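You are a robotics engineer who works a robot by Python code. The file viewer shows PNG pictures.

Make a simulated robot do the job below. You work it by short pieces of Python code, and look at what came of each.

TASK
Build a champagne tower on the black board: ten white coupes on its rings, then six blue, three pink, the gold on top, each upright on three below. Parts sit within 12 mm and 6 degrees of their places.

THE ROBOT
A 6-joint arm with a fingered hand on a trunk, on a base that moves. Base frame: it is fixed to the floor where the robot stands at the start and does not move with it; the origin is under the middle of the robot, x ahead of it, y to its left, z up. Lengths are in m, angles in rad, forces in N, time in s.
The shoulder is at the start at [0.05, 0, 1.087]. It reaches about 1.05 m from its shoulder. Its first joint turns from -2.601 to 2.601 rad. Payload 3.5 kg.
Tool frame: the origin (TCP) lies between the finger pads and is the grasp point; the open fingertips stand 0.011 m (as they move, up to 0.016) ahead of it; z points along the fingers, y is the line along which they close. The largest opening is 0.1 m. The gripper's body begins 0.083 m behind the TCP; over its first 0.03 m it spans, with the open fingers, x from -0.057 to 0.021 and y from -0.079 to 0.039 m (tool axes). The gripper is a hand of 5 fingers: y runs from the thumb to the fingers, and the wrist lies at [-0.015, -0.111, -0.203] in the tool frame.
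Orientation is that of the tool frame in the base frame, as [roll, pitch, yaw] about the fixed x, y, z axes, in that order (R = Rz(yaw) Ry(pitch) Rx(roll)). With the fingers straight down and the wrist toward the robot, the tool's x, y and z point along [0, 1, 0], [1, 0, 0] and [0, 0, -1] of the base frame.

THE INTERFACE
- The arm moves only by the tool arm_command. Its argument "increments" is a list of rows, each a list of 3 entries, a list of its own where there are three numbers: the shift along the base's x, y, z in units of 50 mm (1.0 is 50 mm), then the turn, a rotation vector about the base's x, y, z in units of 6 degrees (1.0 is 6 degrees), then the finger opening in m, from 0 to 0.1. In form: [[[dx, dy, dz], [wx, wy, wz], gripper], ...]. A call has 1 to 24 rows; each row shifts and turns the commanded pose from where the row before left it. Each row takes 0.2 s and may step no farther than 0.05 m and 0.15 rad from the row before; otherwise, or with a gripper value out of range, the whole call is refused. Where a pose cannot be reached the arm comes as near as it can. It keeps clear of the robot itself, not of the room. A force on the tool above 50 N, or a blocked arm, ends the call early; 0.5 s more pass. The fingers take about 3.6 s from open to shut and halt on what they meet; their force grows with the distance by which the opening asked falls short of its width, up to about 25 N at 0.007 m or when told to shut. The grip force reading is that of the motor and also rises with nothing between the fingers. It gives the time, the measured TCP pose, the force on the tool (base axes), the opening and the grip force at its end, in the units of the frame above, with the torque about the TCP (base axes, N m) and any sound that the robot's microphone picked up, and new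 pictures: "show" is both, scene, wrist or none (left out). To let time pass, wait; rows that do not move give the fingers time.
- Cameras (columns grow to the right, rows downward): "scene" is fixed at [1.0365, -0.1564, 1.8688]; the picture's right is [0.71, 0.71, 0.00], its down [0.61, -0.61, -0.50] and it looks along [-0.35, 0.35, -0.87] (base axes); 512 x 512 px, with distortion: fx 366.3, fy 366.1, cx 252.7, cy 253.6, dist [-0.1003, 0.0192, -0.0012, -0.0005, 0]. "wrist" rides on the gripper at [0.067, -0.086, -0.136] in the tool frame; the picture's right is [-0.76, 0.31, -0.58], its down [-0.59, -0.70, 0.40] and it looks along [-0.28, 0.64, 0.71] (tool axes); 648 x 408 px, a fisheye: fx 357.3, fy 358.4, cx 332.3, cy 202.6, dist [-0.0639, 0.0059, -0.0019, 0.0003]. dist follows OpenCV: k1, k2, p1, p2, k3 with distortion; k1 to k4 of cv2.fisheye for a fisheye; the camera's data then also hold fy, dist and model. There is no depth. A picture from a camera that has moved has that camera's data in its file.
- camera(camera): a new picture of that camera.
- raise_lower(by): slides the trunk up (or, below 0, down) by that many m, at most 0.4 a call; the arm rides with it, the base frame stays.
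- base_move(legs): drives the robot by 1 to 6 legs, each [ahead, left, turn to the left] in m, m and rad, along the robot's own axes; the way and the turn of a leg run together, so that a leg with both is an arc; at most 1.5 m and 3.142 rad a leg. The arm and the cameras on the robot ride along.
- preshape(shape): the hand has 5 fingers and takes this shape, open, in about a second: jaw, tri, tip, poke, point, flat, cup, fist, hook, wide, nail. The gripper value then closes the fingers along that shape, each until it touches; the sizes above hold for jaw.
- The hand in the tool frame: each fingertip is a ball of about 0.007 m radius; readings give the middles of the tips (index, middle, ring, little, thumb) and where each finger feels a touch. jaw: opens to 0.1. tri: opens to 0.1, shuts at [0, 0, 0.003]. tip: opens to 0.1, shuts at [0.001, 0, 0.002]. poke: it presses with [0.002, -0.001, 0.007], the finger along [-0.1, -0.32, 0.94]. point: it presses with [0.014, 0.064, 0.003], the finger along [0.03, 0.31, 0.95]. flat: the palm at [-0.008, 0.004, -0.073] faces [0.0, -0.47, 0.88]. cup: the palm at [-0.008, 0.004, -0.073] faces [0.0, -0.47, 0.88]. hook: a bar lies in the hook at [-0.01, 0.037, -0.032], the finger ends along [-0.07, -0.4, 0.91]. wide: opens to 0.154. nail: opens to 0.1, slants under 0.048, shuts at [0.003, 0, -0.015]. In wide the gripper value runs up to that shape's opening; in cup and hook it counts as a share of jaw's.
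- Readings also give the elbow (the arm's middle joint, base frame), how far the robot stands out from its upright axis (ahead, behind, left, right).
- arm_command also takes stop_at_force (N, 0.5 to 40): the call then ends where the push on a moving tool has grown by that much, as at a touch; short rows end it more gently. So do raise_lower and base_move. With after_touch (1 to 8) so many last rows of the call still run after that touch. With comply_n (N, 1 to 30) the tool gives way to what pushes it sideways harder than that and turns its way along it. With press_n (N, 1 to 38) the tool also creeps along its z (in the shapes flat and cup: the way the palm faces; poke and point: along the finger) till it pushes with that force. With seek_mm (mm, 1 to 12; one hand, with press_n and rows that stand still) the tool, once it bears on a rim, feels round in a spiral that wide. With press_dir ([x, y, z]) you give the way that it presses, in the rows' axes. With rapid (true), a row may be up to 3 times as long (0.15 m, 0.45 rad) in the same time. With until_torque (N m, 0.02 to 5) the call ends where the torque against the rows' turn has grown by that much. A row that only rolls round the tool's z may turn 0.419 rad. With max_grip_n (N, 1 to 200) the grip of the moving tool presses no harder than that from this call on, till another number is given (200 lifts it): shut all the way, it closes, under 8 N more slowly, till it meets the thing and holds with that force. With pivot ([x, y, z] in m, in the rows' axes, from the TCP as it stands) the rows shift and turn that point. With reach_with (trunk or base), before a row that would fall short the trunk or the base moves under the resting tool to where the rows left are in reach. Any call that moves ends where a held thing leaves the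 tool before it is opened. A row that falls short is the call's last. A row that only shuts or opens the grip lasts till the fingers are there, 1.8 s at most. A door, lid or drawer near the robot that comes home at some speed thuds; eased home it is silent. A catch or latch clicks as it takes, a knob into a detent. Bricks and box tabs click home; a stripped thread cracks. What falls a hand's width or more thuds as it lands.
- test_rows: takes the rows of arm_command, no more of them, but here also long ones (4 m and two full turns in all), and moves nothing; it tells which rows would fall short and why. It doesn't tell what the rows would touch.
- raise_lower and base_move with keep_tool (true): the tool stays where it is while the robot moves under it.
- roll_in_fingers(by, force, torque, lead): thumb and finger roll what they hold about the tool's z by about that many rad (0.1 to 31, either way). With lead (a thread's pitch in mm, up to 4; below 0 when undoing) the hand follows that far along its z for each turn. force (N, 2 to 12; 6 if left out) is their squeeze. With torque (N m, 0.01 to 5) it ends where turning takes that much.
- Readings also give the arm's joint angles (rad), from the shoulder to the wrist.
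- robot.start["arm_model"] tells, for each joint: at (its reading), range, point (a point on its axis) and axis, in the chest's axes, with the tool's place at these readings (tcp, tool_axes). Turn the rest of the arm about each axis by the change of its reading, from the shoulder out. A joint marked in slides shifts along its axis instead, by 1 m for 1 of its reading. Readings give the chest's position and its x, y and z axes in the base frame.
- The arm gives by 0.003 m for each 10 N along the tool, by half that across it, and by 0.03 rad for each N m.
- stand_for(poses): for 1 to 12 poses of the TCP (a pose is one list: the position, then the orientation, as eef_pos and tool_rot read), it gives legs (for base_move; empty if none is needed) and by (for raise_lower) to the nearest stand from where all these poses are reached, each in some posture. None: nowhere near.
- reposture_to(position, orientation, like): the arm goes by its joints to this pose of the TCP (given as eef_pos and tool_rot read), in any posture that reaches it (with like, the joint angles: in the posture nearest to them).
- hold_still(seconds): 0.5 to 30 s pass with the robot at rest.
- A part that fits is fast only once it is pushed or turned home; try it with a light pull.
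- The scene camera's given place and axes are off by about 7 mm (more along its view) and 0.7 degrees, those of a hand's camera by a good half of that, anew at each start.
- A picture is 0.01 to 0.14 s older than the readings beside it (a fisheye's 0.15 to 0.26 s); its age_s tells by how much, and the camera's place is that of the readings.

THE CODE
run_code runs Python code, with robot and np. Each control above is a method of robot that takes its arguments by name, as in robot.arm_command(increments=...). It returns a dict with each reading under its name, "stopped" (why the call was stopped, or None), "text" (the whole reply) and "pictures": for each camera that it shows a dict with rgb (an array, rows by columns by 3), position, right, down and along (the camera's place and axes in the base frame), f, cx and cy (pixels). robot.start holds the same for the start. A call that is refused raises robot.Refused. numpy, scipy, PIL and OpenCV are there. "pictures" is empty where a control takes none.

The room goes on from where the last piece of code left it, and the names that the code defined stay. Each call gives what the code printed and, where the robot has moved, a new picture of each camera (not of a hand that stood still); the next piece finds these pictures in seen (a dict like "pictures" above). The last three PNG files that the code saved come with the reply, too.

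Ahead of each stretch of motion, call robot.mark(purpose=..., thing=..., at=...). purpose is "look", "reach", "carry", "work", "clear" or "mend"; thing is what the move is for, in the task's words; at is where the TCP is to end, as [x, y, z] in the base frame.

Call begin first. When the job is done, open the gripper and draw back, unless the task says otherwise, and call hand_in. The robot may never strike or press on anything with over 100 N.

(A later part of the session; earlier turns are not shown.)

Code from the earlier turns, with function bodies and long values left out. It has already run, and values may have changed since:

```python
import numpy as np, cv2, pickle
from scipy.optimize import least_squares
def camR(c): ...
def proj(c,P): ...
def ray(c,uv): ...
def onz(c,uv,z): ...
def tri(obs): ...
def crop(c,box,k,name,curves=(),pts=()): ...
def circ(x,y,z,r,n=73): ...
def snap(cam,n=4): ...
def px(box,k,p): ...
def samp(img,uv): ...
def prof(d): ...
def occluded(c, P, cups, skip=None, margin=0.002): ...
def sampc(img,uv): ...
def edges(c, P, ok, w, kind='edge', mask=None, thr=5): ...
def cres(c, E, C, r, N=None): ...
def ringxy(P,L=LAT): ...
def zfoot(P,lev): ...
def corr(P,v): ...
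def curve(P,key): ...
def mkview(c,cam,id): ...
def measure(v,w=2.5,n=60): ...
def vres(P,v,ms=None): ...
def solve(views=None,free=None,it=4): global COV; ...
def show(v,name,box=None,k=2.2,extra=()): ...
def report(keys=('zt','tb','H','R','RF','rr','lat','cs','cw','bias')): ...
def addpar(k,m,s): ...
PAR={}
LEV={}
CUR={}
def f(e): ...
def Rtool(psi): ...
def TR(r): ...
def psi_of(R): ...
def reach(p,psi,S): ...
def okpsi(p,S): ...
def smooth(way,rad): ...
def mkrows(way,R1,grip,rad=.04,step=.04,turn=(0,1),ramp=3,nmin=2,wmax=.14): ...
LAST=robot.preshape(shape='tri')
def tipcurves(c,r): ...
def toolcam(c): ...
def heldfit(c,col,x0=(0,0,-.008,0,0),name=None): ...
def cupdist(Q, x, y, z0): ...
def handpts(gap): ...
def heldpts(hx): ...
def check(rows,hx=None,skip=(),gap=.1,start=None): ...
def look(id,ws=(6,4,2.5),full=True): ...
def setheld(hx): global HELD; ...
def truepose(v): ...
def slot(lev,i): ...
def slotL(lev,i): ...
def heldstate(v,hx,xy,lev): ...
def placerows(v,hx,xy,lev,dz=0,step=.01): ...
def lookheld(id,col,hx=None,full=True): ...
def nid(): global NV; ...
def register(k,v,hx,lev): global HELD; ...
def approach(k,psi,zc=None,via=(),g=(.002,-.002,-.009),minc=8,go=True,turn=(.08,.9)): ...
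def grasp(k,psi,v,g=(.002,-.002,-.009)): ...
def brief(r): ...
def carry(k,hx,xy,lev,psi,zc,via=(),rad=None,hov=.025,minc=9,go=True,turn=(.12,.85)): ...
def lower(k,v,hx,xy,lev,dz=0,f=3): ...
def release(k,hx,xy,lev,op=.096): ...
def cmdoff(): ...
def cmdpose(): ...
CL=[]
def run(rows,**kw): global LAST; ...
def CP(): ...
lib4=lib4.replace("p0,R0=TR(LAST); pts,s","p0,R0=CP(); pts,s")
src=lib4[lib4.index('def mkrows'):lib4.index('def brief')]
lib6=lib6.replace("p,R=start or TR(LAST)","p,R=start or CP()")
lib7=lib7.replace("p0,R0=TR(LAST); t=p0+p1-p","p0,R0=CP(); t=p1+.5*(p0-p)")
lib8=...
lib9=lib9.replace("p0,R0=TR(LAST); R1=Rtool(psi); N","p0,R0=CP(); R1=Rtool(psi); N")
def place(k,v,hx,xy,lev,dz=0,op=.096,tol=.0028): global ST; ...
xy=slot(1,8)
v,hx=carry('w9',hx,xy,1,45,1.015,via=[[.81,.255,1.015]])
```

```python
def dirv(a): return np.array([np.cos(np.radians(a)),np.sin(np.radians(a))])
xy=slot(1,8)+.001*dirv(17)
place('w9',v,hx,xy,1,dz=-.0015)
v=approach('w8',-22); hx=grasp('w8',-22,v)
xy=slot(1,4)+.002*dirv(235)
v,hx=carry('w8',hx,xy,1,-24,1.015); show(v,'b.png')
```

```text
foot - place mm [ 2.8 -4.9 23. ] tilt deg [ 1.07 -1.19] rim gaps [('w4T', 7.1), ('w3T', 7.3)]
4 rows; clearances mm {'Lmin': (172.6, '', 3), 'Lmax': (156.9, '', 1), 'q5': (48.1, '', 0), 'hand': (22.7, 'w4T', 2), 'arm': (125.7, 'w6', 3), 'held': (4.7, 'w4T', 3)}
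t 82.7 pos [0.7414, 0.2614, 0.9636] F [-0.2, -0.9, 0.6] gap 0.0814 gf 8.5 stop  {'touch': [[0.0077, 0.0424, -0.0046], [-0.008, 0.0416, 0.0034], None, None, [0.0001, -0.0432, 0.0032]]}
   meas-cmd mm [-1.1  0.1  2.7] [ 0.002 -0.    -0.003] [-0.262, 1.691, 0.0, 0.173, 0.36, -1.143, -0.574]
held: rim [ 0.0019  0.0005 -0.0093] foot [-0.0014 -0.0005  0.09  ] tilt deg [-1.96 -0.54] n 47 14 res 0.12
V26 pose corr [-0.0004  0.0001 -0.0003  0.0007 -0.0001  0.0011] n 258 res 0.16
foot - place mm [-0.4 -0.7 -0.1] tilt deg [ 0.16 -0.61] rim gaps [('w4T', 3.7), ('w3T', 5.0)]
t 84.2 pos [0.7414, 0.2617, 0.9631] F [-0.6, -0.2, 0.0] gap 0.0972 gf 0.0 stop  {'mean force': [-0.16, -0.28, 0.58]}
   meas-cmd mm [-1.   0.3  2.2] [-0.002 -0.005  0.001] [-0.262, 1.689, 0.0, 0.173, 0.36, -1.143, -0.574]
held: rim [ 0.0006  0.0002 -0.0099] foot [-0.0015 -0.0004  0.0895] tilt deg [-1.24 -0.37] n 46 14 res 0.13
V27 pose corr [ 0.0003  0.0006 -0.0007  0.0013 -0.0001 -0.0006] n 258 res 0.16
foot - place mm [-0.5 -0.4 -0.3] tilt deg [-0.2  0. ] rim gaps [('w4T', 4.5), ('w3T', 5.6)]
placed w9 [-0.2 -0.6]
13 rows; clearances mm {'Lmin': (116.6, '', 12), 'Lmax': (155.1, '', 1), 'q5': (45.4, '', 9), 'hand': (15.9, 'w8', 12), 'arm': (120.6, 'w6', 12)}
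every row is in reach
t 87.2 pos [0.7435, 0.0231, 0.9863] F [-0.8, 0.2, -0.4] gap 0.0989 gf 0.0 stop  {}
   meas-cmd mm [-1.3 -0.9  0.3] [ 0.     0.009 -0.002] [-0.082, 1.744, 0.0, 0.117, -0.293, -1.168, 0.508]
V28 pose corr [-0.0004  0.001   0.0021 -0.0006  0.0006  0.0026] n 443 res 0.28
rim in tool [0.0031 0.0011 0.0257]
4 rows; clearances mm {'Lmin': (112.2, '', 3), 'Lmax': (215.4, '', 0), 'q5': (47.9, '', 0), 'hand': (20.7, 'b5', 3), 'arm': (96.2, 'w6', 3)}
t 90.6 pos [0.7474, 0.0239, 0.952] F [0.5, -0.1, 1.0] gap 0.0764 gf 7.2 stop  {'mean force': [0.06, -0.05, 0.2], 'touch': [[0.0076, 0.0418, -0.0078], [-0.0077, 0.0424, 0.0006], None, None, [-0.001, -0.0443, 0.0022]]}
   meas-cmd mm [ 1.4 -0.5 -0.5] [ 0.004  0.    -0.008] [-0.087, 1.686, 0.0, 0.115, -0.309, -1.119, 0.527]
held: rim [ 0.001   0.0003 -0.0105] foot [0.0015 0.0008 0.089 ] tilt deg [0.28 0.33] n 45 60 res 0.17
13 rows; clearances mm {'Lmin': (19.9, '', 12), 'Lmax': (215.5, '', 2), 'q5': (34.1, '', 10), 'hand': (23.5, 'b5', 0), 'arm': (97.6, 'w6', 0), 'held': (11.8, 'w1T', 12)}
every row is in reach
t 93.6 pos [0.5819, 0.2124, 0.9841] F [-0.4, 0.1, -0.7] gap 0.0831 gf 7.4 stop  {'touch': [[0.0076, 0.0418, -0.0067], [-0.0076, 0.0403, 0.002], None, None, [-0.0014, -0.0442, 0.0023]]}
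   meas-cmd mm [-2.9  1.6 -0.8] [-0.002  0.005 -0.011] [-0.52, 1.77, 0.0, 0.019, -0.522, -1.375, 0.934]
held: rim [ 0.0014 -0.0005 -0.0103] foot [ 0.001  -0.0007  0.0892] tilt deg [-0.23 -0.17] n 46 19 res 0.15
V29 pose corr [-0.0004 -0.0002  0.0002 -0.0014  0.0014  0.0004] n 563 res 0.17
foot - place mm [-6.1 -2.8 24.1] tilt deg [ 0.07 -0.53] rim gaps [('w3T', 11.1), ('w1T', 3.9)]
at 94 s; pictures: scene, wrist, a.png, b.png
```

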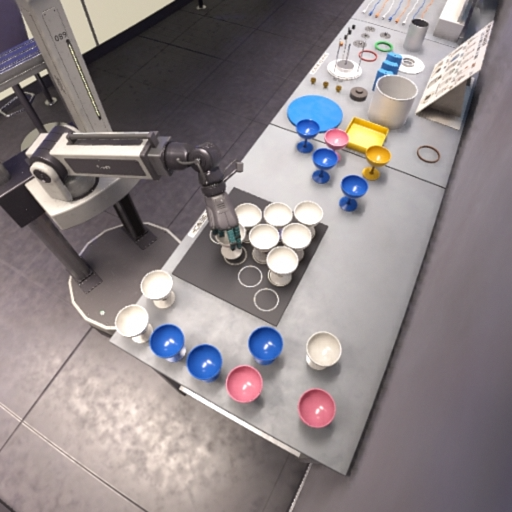

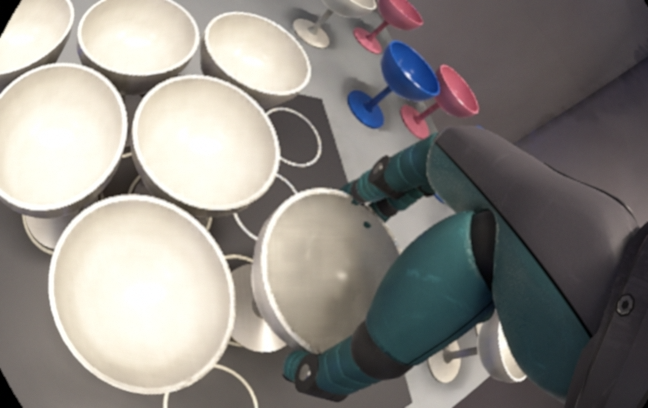

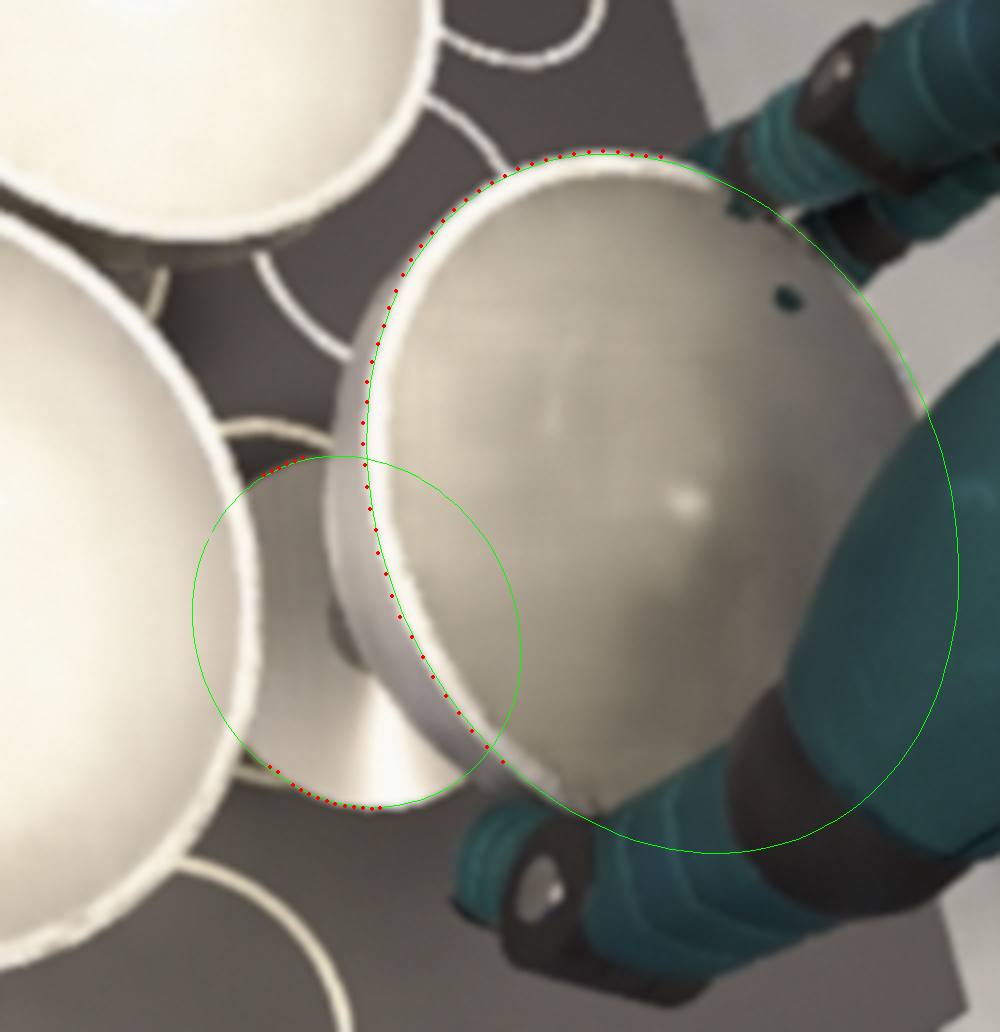

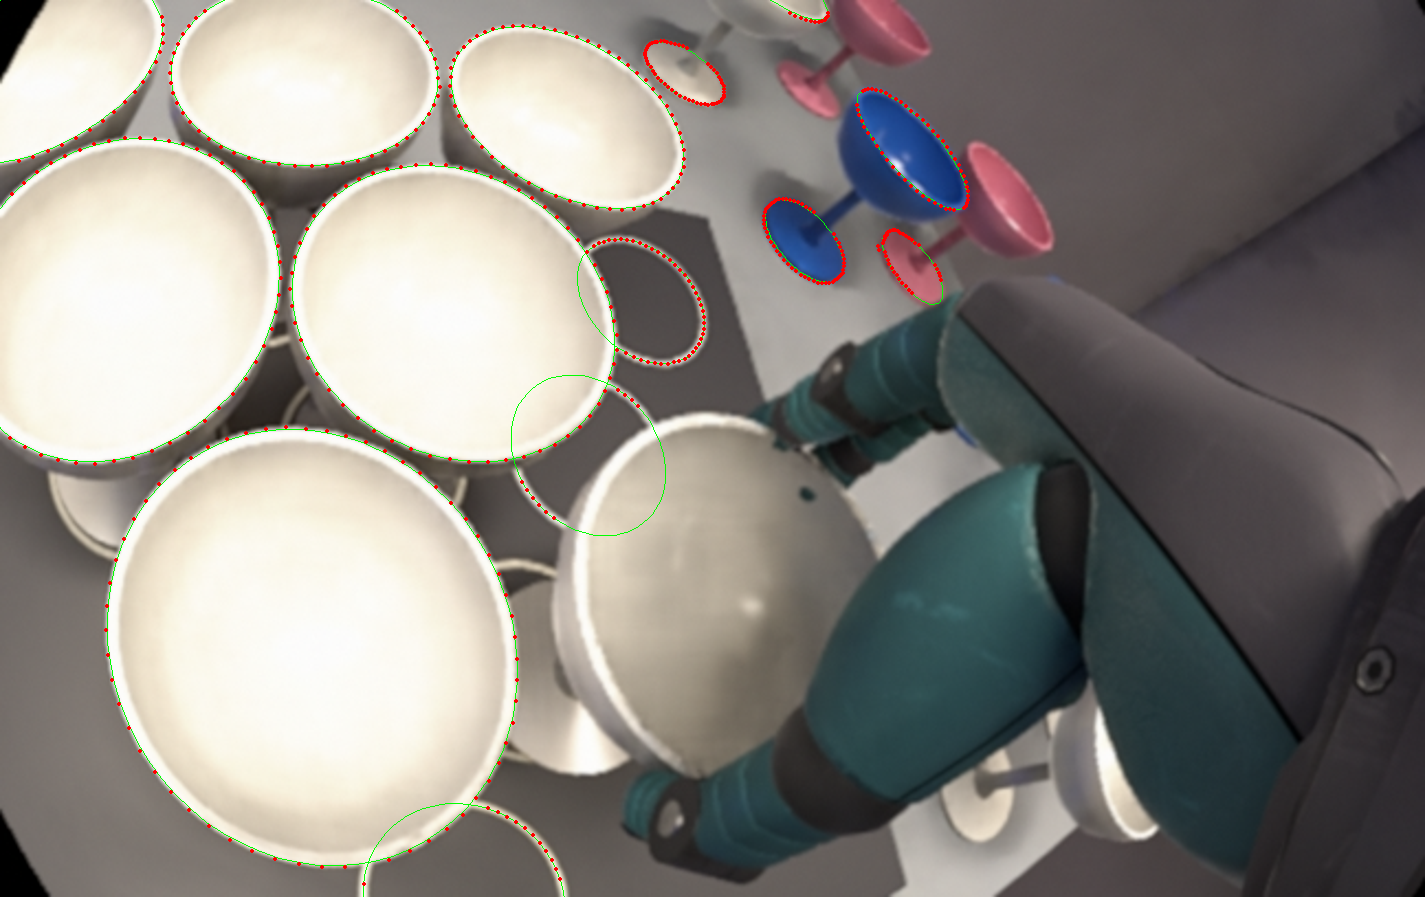

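```python
def target(nom,lev,gap=.0038):
    nb=[PAR['c_'+j] for j in CUR.values() if LEV[j]==lev]; D=2*PAR['R'][0]+gap
    f=lambda d:np.r_[d,[30*min(0,np.linalg.norm(nom+d/1000-n)-D)*1000 for n in nb]]
    d=least_squares(f,[0,0]).x; print('target shift',d.round(1)); return nom+d/1000
xy=target(slot(1,4)+.001*dirv(220),1); print((xy-ringxy(PAR)[4])*1000)
place('w8',v,hx,xy,1,dz=-.0015)
print(PAR['c_w6'],PAR['c_w7'])
for k,ps in (('w6',-100),('w6',-106),('w7',-75)):
    try: approach(k,ps,go=False,turn=(.08,.7))
    except AssertionError as e: print('no',e)
```

```text
target shift [ 0.3 -1. ]
[-1.8458 -3.0726]
foot - place mm [-6.9 -2.8 24.1] tilt deg [ 0.07 -0.53] rim gaps [('w3T', 11.1), ('w1T', 3.9)]
4 rows; clearances mm {'Lmin': (19.4, '', 0), 'Lmax': (310.0, '', 1), 'q5': (36.0, '', 0), 'hand': (18.7, 'w1T', 3), 'arm': (160.4, 'w1T', 3), 'held': (4.1, 'w3T', 3)}
t 95.5 pos [0.5881, 0.2141, 0.9617] F [0.1, 0.4, 0.5] gap 0.0832 gf 8.0 stop stopped in row 4: the force on the tool changed by as much a {'touch': [[0.0077, 0.0423, -0.0065], [-0.0076, 0.0411, 0.0019], None, None, [-0.0009, -0.0435, 0.0016]]}
   meas-cmd mm [-1.7  0.6  1. ] [-0.007  0.002 -0.013] [-0.515, 1.724, 0.0, 0.023, -0.52, -1.333, 0.953]
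held: rim [ 0.0015 -0.0004 -0.0105] foot [ 0.0016 -0.0011  0.0891] tilt deg [ 0.04 -0.4 ] n 46 2 res 0.13
V30 pose corr [-0.0008  0.0003 -0.0003 -0.0019 -0.0003  0.0008] n 519 res 0.21
foot - place mm [-0.   1.   0.3] tilt deg [-0.19  0.1 ] rim gaps [('w3T', 4.0), ('w1T', 3.1)]
t 97.0 pos [0.5902, 0.2145, 0.9618] F [-0.6, -0.7, -0.1] gap 0.097 gf 0.1 stop  {'mean force': [-0.12, -0.14, 0.33]}
   meas-cmd mm [0.4 1.1 1.1] [-0.002  0.     0.002] [-0.51, 1.724, 0.0, 0.021, -0.51, -1.326, 0.953]
held: rim [ 0.0013 -0.001  -0.0106] foot [-0.0001 -0.0012  0.0889] tilt deg [-0.77 -0.1 ] n 46 2 res 0.16
V31 pose corr [-0.0008  0.0004  0.0001 -0.0016 -0.0001  0.0002] n 520 res 0.2
foot - place mm [-0.2  0.6  0.4] tilt deg [-0.21 -0.09] rim gaps [('w3T', 4.2), ('w1T', 3.1)]
placed w8 [0.3 0.6]
[ 0.5455 -0.0311] [ 0.5811 -0.1427]
18 rows; clearances mm {'Lmin': (19.6, '', 0), 'Lmax': (261.9, '', 11), 'q5': (-2.4, '', 11), 'hand': (15.9, 'w6', 17), 'arm': (143.3, 'w6', 17)}
would fall short: row 12 (row 12: joint 5 at its end (1 is at the shoulder); short by 0.01 m and 0.07 rad; another posture of the arm reaches the last pose; with reach_with the robot looks for a place from which the rows are in reach)
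no arm
20 rows; clearances mm {'Lmin': (19.6, '', 0), 'Lmax': (253.4, '', 12), 'q5': (-5.2, '', 13), 'hand': (15.9, 'w6', 19), 'arm': (139.8, 'w6', 19)}
would fall short: row 13, 14 (row 13: joint 5 at its end (1 is at the shoulder); short by 0.016 m and 0.122 rad; another posture of the arm reaches the last pose; with reach_with the robot looks for a place from which the rows are in reach)
no arm
14 rows; clearances mm {'Lmin': (17.0, '', 13), 'Lmax': (297.7, '', 2), 'q5': (17.2, '', 8), 'hand': (15.9, 'w7', 13), 'arm': (139.8, 'w6', 13)}
every row is in reach
at 97 s; pictures: scene, wrist, a.png
```

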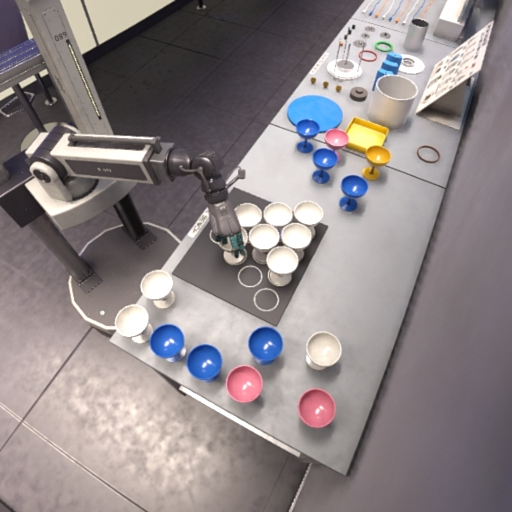

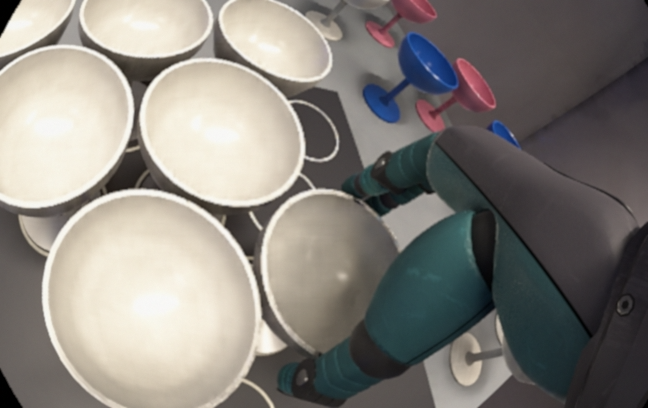

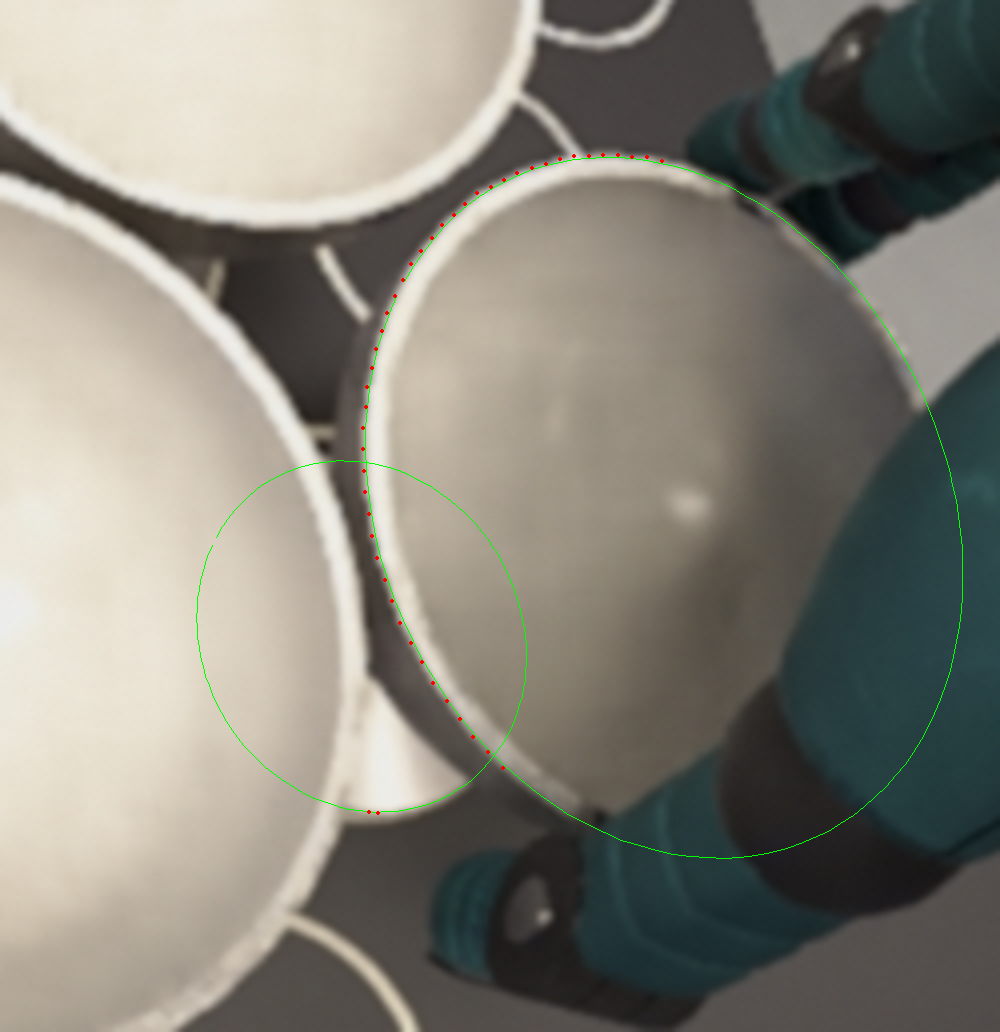

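```python
S=np.array([.05,0,1.087])
for p,ps in (([.5455,-.031,1.0],-93),([.54,.05,1.0],-83),([.52,.12,1.0],-76),([.49,.19,1.0],-70),([.493,.237,.99],-64),([.499,.237,.96],-64)): print(p,ps,reach(p,ps,S))
v=approach('w6',-93,zc=1.015,turn=(.08,.9)); hx=grasp('w6',-93,v)
xy=target(slot(1,0),1); print((xy-ringxy(PAR)[0])*1000)
rows=carry('w6',hx,xy,1,-65,1.0,via=[[.495,.16,1.0]],turn=(.15,1),go=False)
```

```text
[0.5455, -0.031, 1.0] -93 (np.float64(0.5059577010402668), np.float64(108.0042201731738))
[0.54, 0.05, 1.0] -83 (np.float64(0.5011106580206582), np.float64(107.81916944546118))
[0.52, 0.12, 1.0] -76 (np.float64(0.49687688553368153), np.float64(108.91124285217175))
[0.49, 0.19, 1.0] -70 (np.float64(0.4971046682067976), np.float64(110.76379421535705))
[0.493, 0.237, 0.99] -64 (np.float64(0.5146149042697655), np.float64(108.4295434407878))
[0.499, 0.237, 0.96] -64 (np.float64(0.5137795379697845), np.float64(105.47798026658697))
14 rows; clearances mm {'Lmin': (19.7, '', 13), 'Lmax': (299.3, '', 2), 'q5': (5.9, '', 11), 'hand': (15.9, 'w6', 13), 'arm': (152.6, 'w6', 13)}
every row is in reach
t 100.3 pos [0.5435, -0.0324, 0.9858] F [-0.1, 0.9, -0.5] gap 0.1003 gf 0.1 stop  {}
   meas-cmd mm [-0.2 -0.5  0.6] [ 0.004  0.001 -0.008] [-0.159, 1.775, 0.0, 0.023, -0.66, -1.866, 1.614]
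V32 pose corr [-0.0006  0.0008 -0.0004  0.0008  0.0017  0.0004] n 326 res 0.25
rim in tool [0.0041 0.0011 0.0223]
4 rows; clearances mm {'Lmin': (15.2, '', 3), 'Lmax': (310.0, '', 0), 'q5': (8.1, '', 0), 'hand': (10.9, 'w7', 3), 'arm': (172.0, 'w8T', 3)}
t 103.2 pos [0.5446, -0.0345, 0.9527] F [0.3, -0.1, 0.3] gap 0.0754 gf 5.8 stop  {'mean force': [-0.01, 0.21, 0.16], 'touch': [[0.0086, 0.0418, -0.007], [-0.0079, 0.0423, 0.0018], None, None, [0.0016, -0.0433, 0.0009]]}
   meas-cmd mm [ 0.  -1.3 -0.7] [0.001 0.001 0.007] [-0.161, 1.707, 0.0, 0.016, -0.656, -1.808, 1.66]
held: rim [ 0.0033 -0.0002 -0.0109] foot [ 0.0039 -0.0014  0.0887] tilt deg [ 0.31 -0.67] n 46 62 res 0.19
target shift [-1.1 -1.2]
[-4.4563 -2.1673]
13 rows; clearances mm {'Lmin': (6.9, '', 6), 'Lmax': (298.8, '', 11), 'q5': (3.9, '', 9), 'hand': (16.6, 'w7', 0), 'arm': (172.3, 'w8T', 0), 'held': (12.6, 'w1T', 12)}
every row is in reach
at 103 s; pictures: scene, wrist, a.png
```

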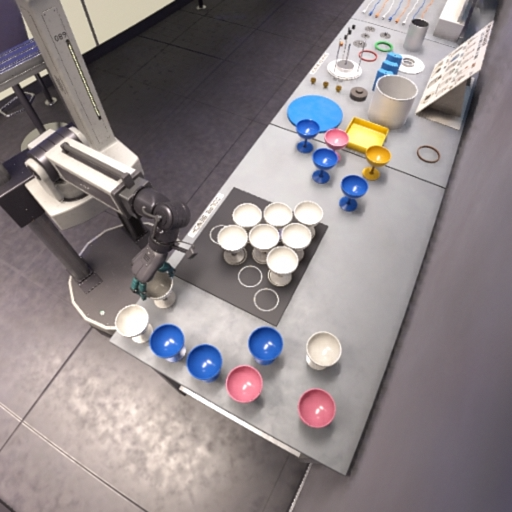

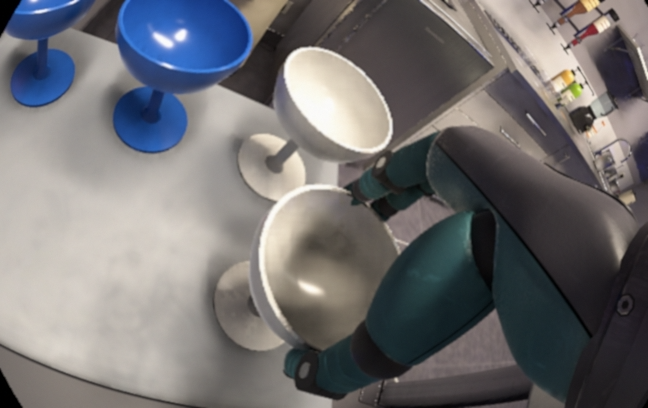

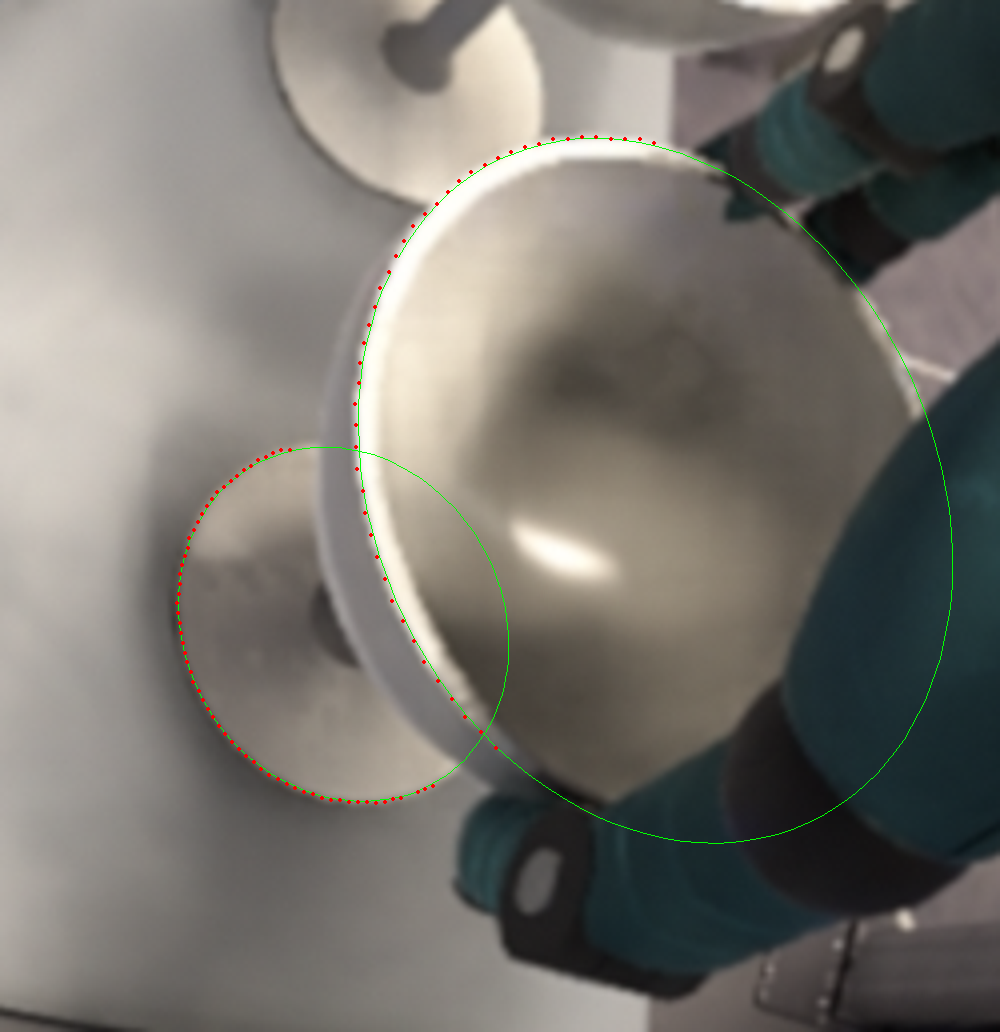

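```python
GRIP=.072
v,hx=carry('w6',hx,xy,1,-65,1.0,via=[[.495,.16,1.0]],turn=(.15,1)); show(v,'b.png')
```

```text
13 rows; clearances mm {'Lmin': (6.9, '', 6), 'Lmax': (298.8, '', 11), 'q5': (3.9, '', 9), 'hand': (16.6, 'w7', 0), 'arm': (172.3, 'w8T', 0), 'held': (12.6, 'w1T', 12)}
every row is in reach
t 106.3 pos [0.4924, 0.232, 0.9858] F [1.1, 0.2, -0.9] gap 0.0811 gf 7.2 stop  {'touch': [[0.0076, 0.0403, -0.0059], [-0.0068, 0.0409, 0.0016], None, None, [0.001, -0.0436, 0.001]]}
   meas-cmd mm [ 1.1 -1.1  1.8] [-0.002 -0.001 -0.001] [-0.703, 1.772, 0.0, 0.031, -0.651, -1.888, 1.663]
held: rim [ 0.0038 -0.0006 -0.0106] foot [ 0.0002 -0.0032  0.0889] tilt deg [-2.07 -1.47] n 46 53 res 0.15
V33 pose corr [-0.0002  0.0005 -0.0011 -0.0024  0.0025 -0.0001] n 531 res 0.18
foot - place mm [-10.1  -0.6  25. ] tilt deg [-2.69  0.64] rim gaps [('w1T', 8.8), ('w8T', 10.0)]
at 106 s; pictures: scene, wrist, a.png, b.png
```

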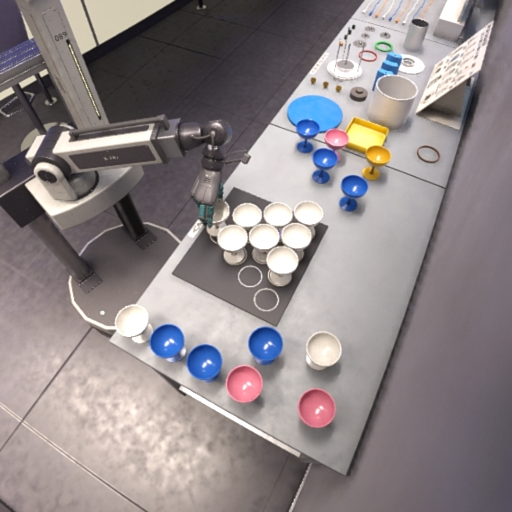

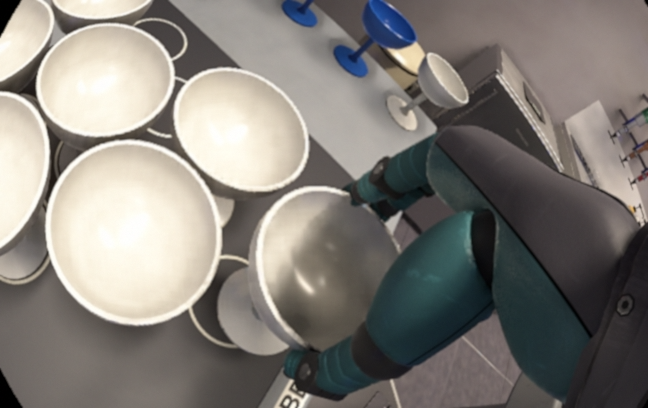

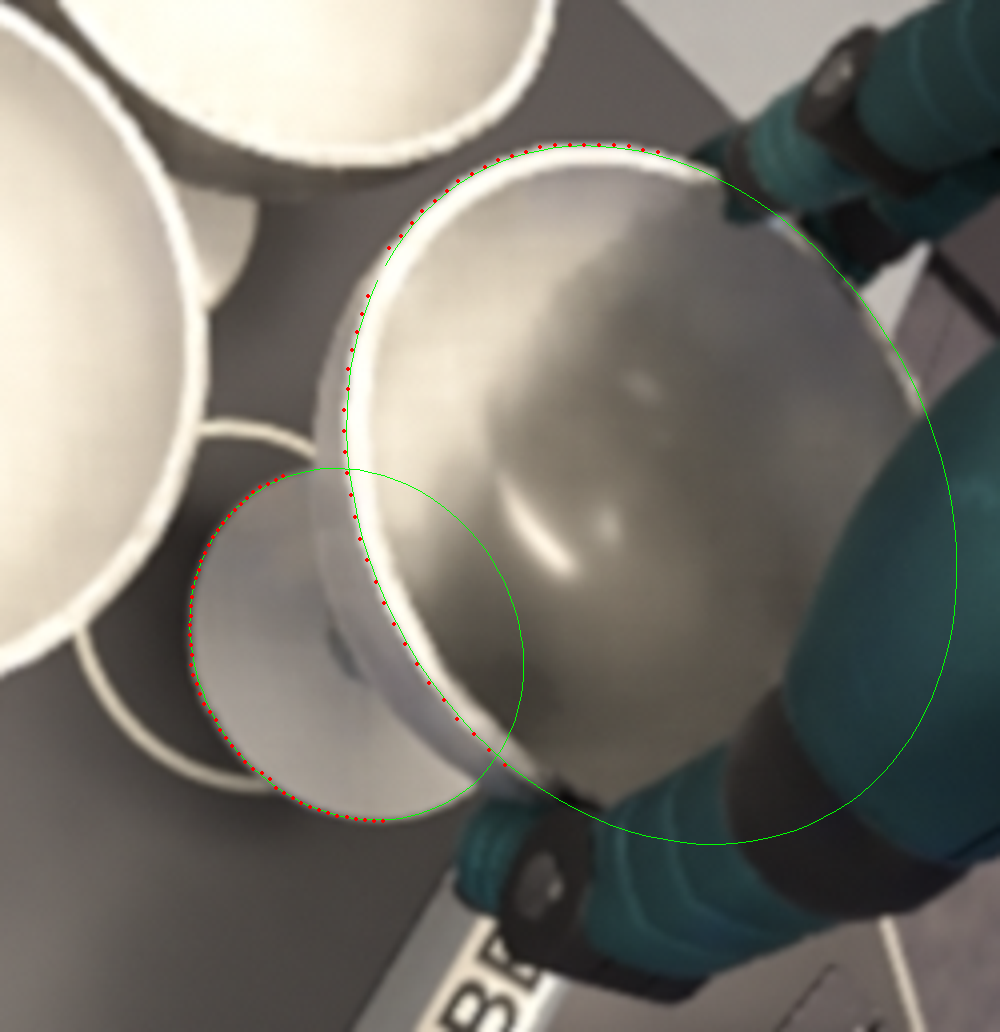

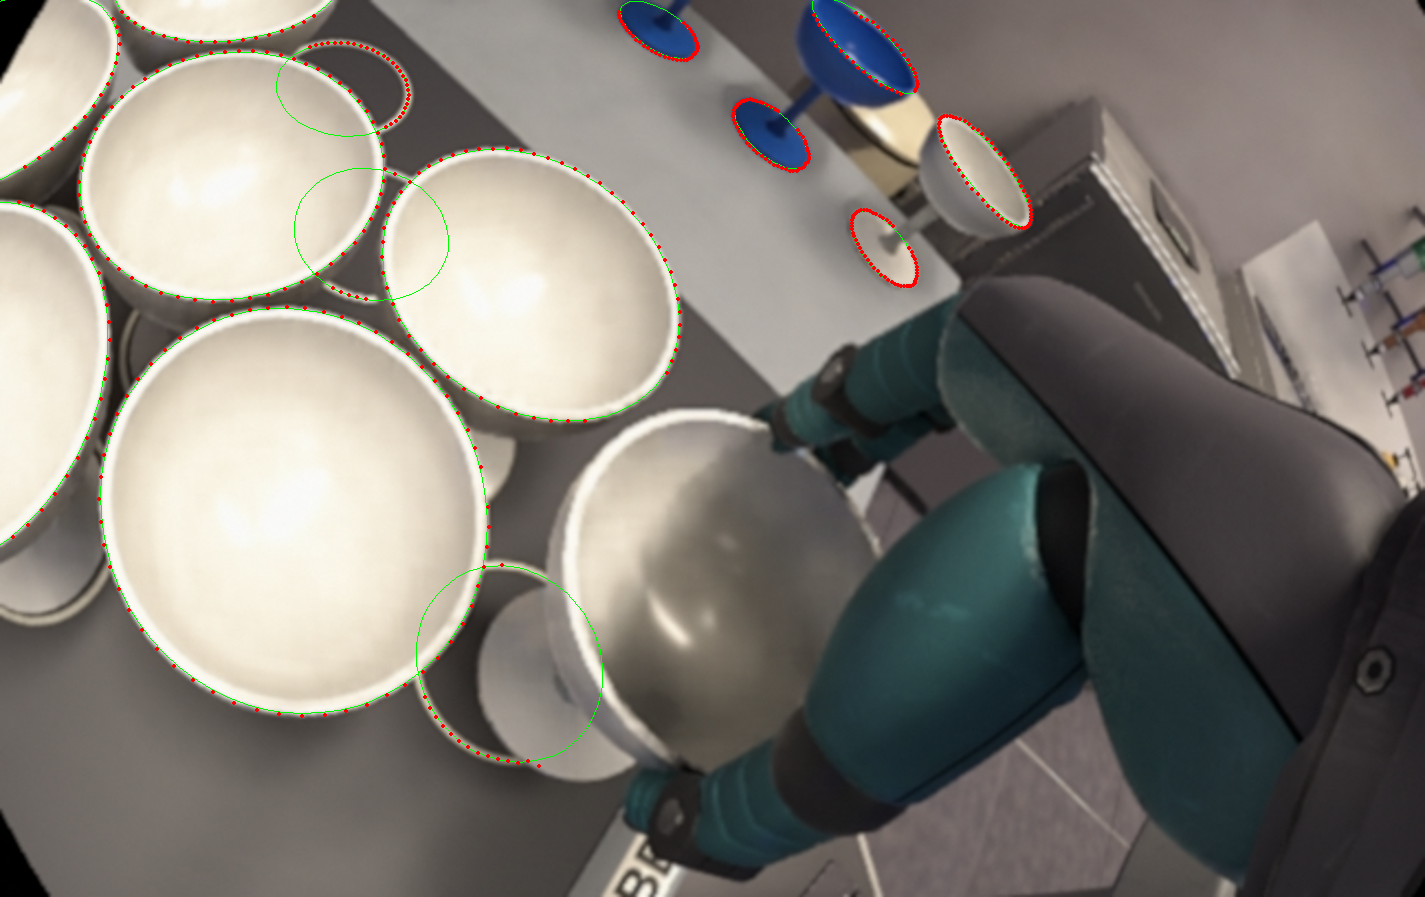

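```python
xy=target(slot(1,0)+[.001,0],1,gap=.0033)
rows=placerows(v,hx,xy,1,-.0015); tr=robot.test_rows(increments=rows)['text'][:100]; print(tr); assert tr.startswith('every')
place('w6',v,hx,xy,1,dz=-.0015)
print(LAST['fingertips'])
for out in (0,.002,.003,.004):
    q=slot(1,7)+out*dirv(-73); L=[]
    for ps in (8,11,14,17,20):
        R1=Rtool(ps); t=np.array([*q,zfoot(PAR,2)])-R1@[.004,-.0005,-.009]; hp=handpts(.095)
        L.append([round(float(1000*(cupdist(hp[:,:3]@R1.T+t,*PAR['c_'+k],zfoot(PAR,1))-hp[:,3]).min()),1) for k in ('w9T','w8T')])
    print(out,((q-ringxy(PAR)[7])*1000).round(1),L)
rows=approach('w7',-72,zc=1.005,via=[[.56,.10,1.005]],go=False)
```

```text
target shift [-1.3 -1.3]
foot - place mm [-11.   -0.3  25. ] tilt deg [-2.69  0.64] rim gaps [('w1T', 8.8), ('w8T', 10.0)]
every row is in reach
fingertips at the last pose, as now bent (base frame): [[0.525, 0.194, 0.957],
foot - place mm [-11.   -0.3  25. ] tilt deg [-2.69  0.64] rim gaps [('w1T', 8.8), ('w8T', 10.0)]
4 rows; clearances mm {'Lmin': (25.3, '', 3), 'Lmax': (300.6, '', 0), 'q5': (7.0, '', 0), 'hand': (14.7, 'w8T', 2), 'arm': (169.5, 'w1T', 3), 'held': (2.9, 'w1T', 3)}
t 108.2 pos [0.4969, 0.2346, 0.9609] F [0.5, 0.8, -0.1] gap 0.081 gf 8.1 stop stopped in row 4: the force on the tool changed by as much a {'touch': [[0.0072, 0.0419, -0.0074], [-0.0066, 0.0422, 0.0016], None, None, [0.0008, -0.043, -0.0001]]}
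   meas-cmd mm [-0.3  0.2  1. ] [-0.     0.001  0.001] [-0.716, 1.714, 0.0, 0.026, -0.677, -1.824, 1.723]
held: rim [ 0.0036 -0.0001 -0.0102] foot [ 0.0003 -0.0027  0.0894] tilt deg [-1.89 -1.49] n 48 23 res 0.19
V34 pose corr [-0.0001 -0.0004 -0.0003  0.0003 -0.0016 -0.0003] n 382 res 0.2
foot - place mm [ 0.3  0.3 -0.7] tilt deg [0.45 0.13] rim gaps [('w1T', 3.6), ('w8T', 4.6)]
t 109.7 pos [0.4969, 0.2346, 0.9608] F [0.5, 0.3, 0.1] gap 0.0978 gf 0.1 stop  {'mean force': [-0.08, -0.07, 0.06]}
   meas-cmd mm [-0.3  0.1  0.9] [ 0.002 -0.004 -0.003] [-0.716, 1.714, 0.0, 0.026, -0.677, -1.824, 1.723]
held: rim [ 0.0037  0.0001 -0.0101] foot [ 0.0005 -0.0026  0.0894] tilt deg [-1.85 -1.52] n 48 23 res 0.12
V35 pose corr [-0.0001 -0.0004 -0.0002  0.0003 -0.0016 -0.0003] n 382 res 0.18
foot - place mm [ 0.5  0.3 -0.8] tilt deg [0.47 0.18] rim gaps [('w1T', 3.5), ('w8T', 4.4)]
placed w6 [-0.3  0.4]
[[0.0088, 0.054, 0.0], [-0.0078, 0.0551, 0.004], [-0.0229, -0.0181, -0.0455], [-0.0334, -0.0159, -0.0524], [0.0, -0.0556, 0.0034]]
0 [ 0.6 -1.9] [[4.5, -2.5], [2.1, -0.6], [-0.3, 1.3], [-2.5, 3.6], [-4.6, 6.1]]
0.002 [ 1.2 -3.8] [[6.3, -1.1], [3.8, 0.7], [1.4, 2.8], [-0.8, 5.2], [-2.9, 7.8]]
0.003 [ 1.4 -4.8] [[7.2, -0.5], [4.7, 1.4], [2.3, 3.6], [-0.0, 6.1], [-2.1, 8.7]]
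0.004 [ 1.7 -5.7] [[8.0, 0.1], [5.5, 2.1], [3.1, 4.4], [0.8, 6.9], [-1.3, 9.5]]
14 rows; clearances mm {'Lmin': (7.3, '', 9), 'Lmax': (301.4, '', 1), 'q5': (8.1, '', 1), 'hand': (14.5, 'w8T', 0), 'arm': (173.3, 'w1T', 0)}
every row is in reach
at 110 s; pictures: scene, wrist, a.png
```

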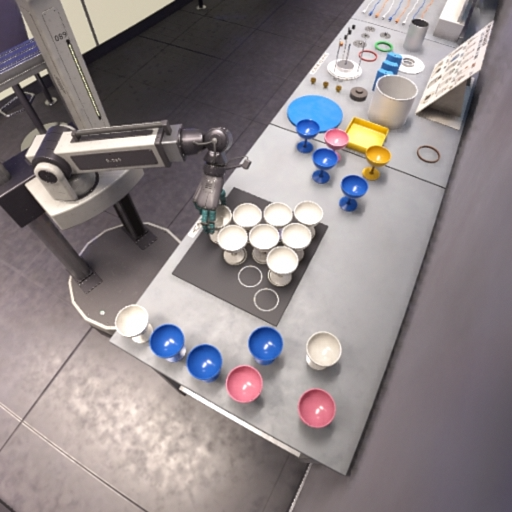

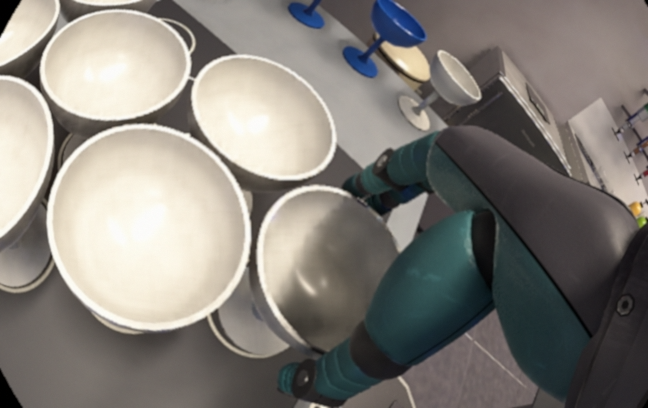

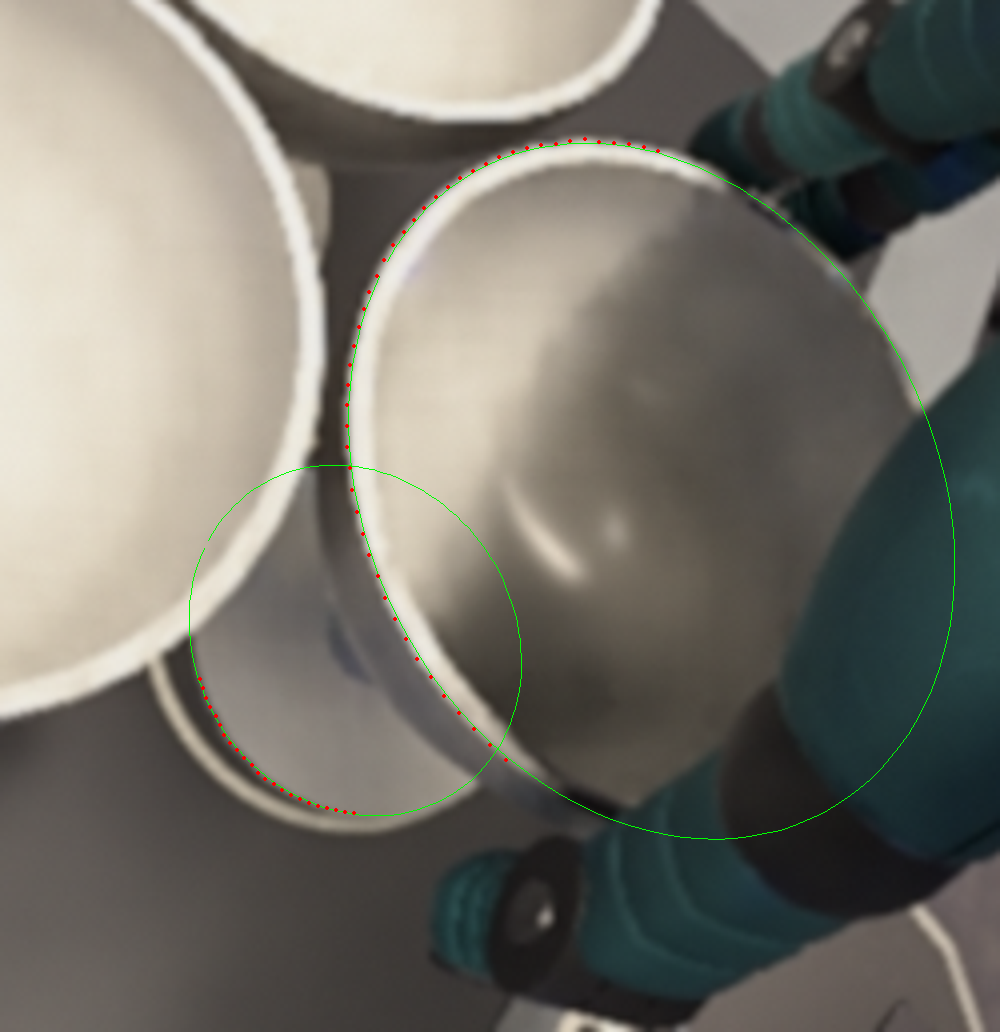

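```python
lib8=lib8.replace("    run(rows[:2]) if False else None\n","    for i in range(len(rows)):\n        if P[i][2]>p0[2]+.02: break\n        rows[i][2]=CL[-1][0][-1][2]\n"); exec(lib8)
g=(.004,-.0005,-.008)
v=approach('w7',-72,zc=1.005,via=[[.565,.10,1.005]],g=g); hx=grasp('w7',-72,v,g=g)
xy=slot(1,7)+.003*dirv(-73)
v,hx=carry('w7',hx,xy,1,13.5,1.005,via=[[.60,-.03,1.005],[.70,.11,1.005]],turn=(.2,.9)); show(v,'b.png')
```

```text
14 rows; clearances mm {'Lmin': (8.4, '', 9), 'Lmax': (301.2, '', 1), 'q5': (8.1, '', 1), 'hand': (14.5, 'w8T', 0), 'arm': (173.3, 'w1T', 0)}
every row is in reach
t 113.0 pos [0.5789, -0.1447, 0.9857] F [0.3, 0.3, 0.5] gap 0.0997 gf 0.1 stop  {}
   meas-cmd mm [ 1.   0.5 -0.2] [ 0.005 -0.004 -0.005] [0.093, 1.778, 0.0, 0.012, -0.586, -1.496, 1.119]
V36 pose corr [-0.001   0.0015 -0.0006  0.002   0.0022  0.0036] n 201 res 0.24
rim in tool [0.0036 0.0012 0.023 ]
4 rows; clearances mm {'Lmin': (6.3, '', 3), 'Lmax': (320.9, '', 0), 'q5': (29.3, '', 0), 'hand': (69.3, 'b4', 3), 'arm': (208.4, 'b4', 3)}
t 115.7 pos [0.5778, -0.1443, 0.9557] F [-0.5, -0.6, 0.9] gap 0.0824 gf 7.8 stop  {'mean force': [0.14, -0.03, 0.14], 'touch': [[0.0102, 0.0418, -0.0043], [-0.0083, 0.0399, 0.0038], None, None, [-0.0011, -0.0441, 0.0028]]}
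   meas-cmd mm [-0.4  1.9  1.4] [ 0.002 -0.003 -0.002] [0.094, 1.717, 0.0, 0.007, -0.588, -1.454, 1.157]
held: rim [ 0.0051 -0.001  -0.0073] foot [ 0.0048 -0.0012  0.0924] tilt deg [-0.17 -0.11] n 50 60 res 0.18
19 rows; clearances mm {'Lmin': (7.3, '', 0), 'Lmax': (251.4, '', 15), 'q5': (24.5, '', 4), 'hand': (16.0, 'w8T', 18), 'arm': (131.8, 'w6T', 18), 'held': (12.5, 'w8T', 18)}
every row is in reach
t 119.8 pos [0.6815, 0.1877, 0.986] F [0.6, -0.4, -0.8] gap 0.0822 gf 7.4 stop  {'touch': [[0.0092, 0.0427, -0.0037], [-0.0076, 0.0403, 0.0039], None, None, [-0.0012, -0.044, 0.0031]]}
   meas-cmd mm [-0.7  3.  -1.4] [ 0.006  0.002 -0.018] [-0.267, 1.756, 0.0, 0.077, -0.024, -1.11, 0.042]
held: rim [ 0.0054 -0.0007 -0.007 ] foot [ 0.0013 -0.0016  0.0926] tilt deg [-2.38 -0.49] n 49 23 res 0.16
V37 pose corr [-0.0005 -0.0002  0.0015 -0.0003 -0.0018 -0.0012] n 326 res 0.13
foot - place mm [ 1.5 -6.9 25.5] tilt deg [ 0.2  -2.48] rim gaps [('w3T', 9.9), ('w9T', 7.6), ('w8T', 7.6)]
at 120 s; pictures: scene, wrist, a.png, b.png
```

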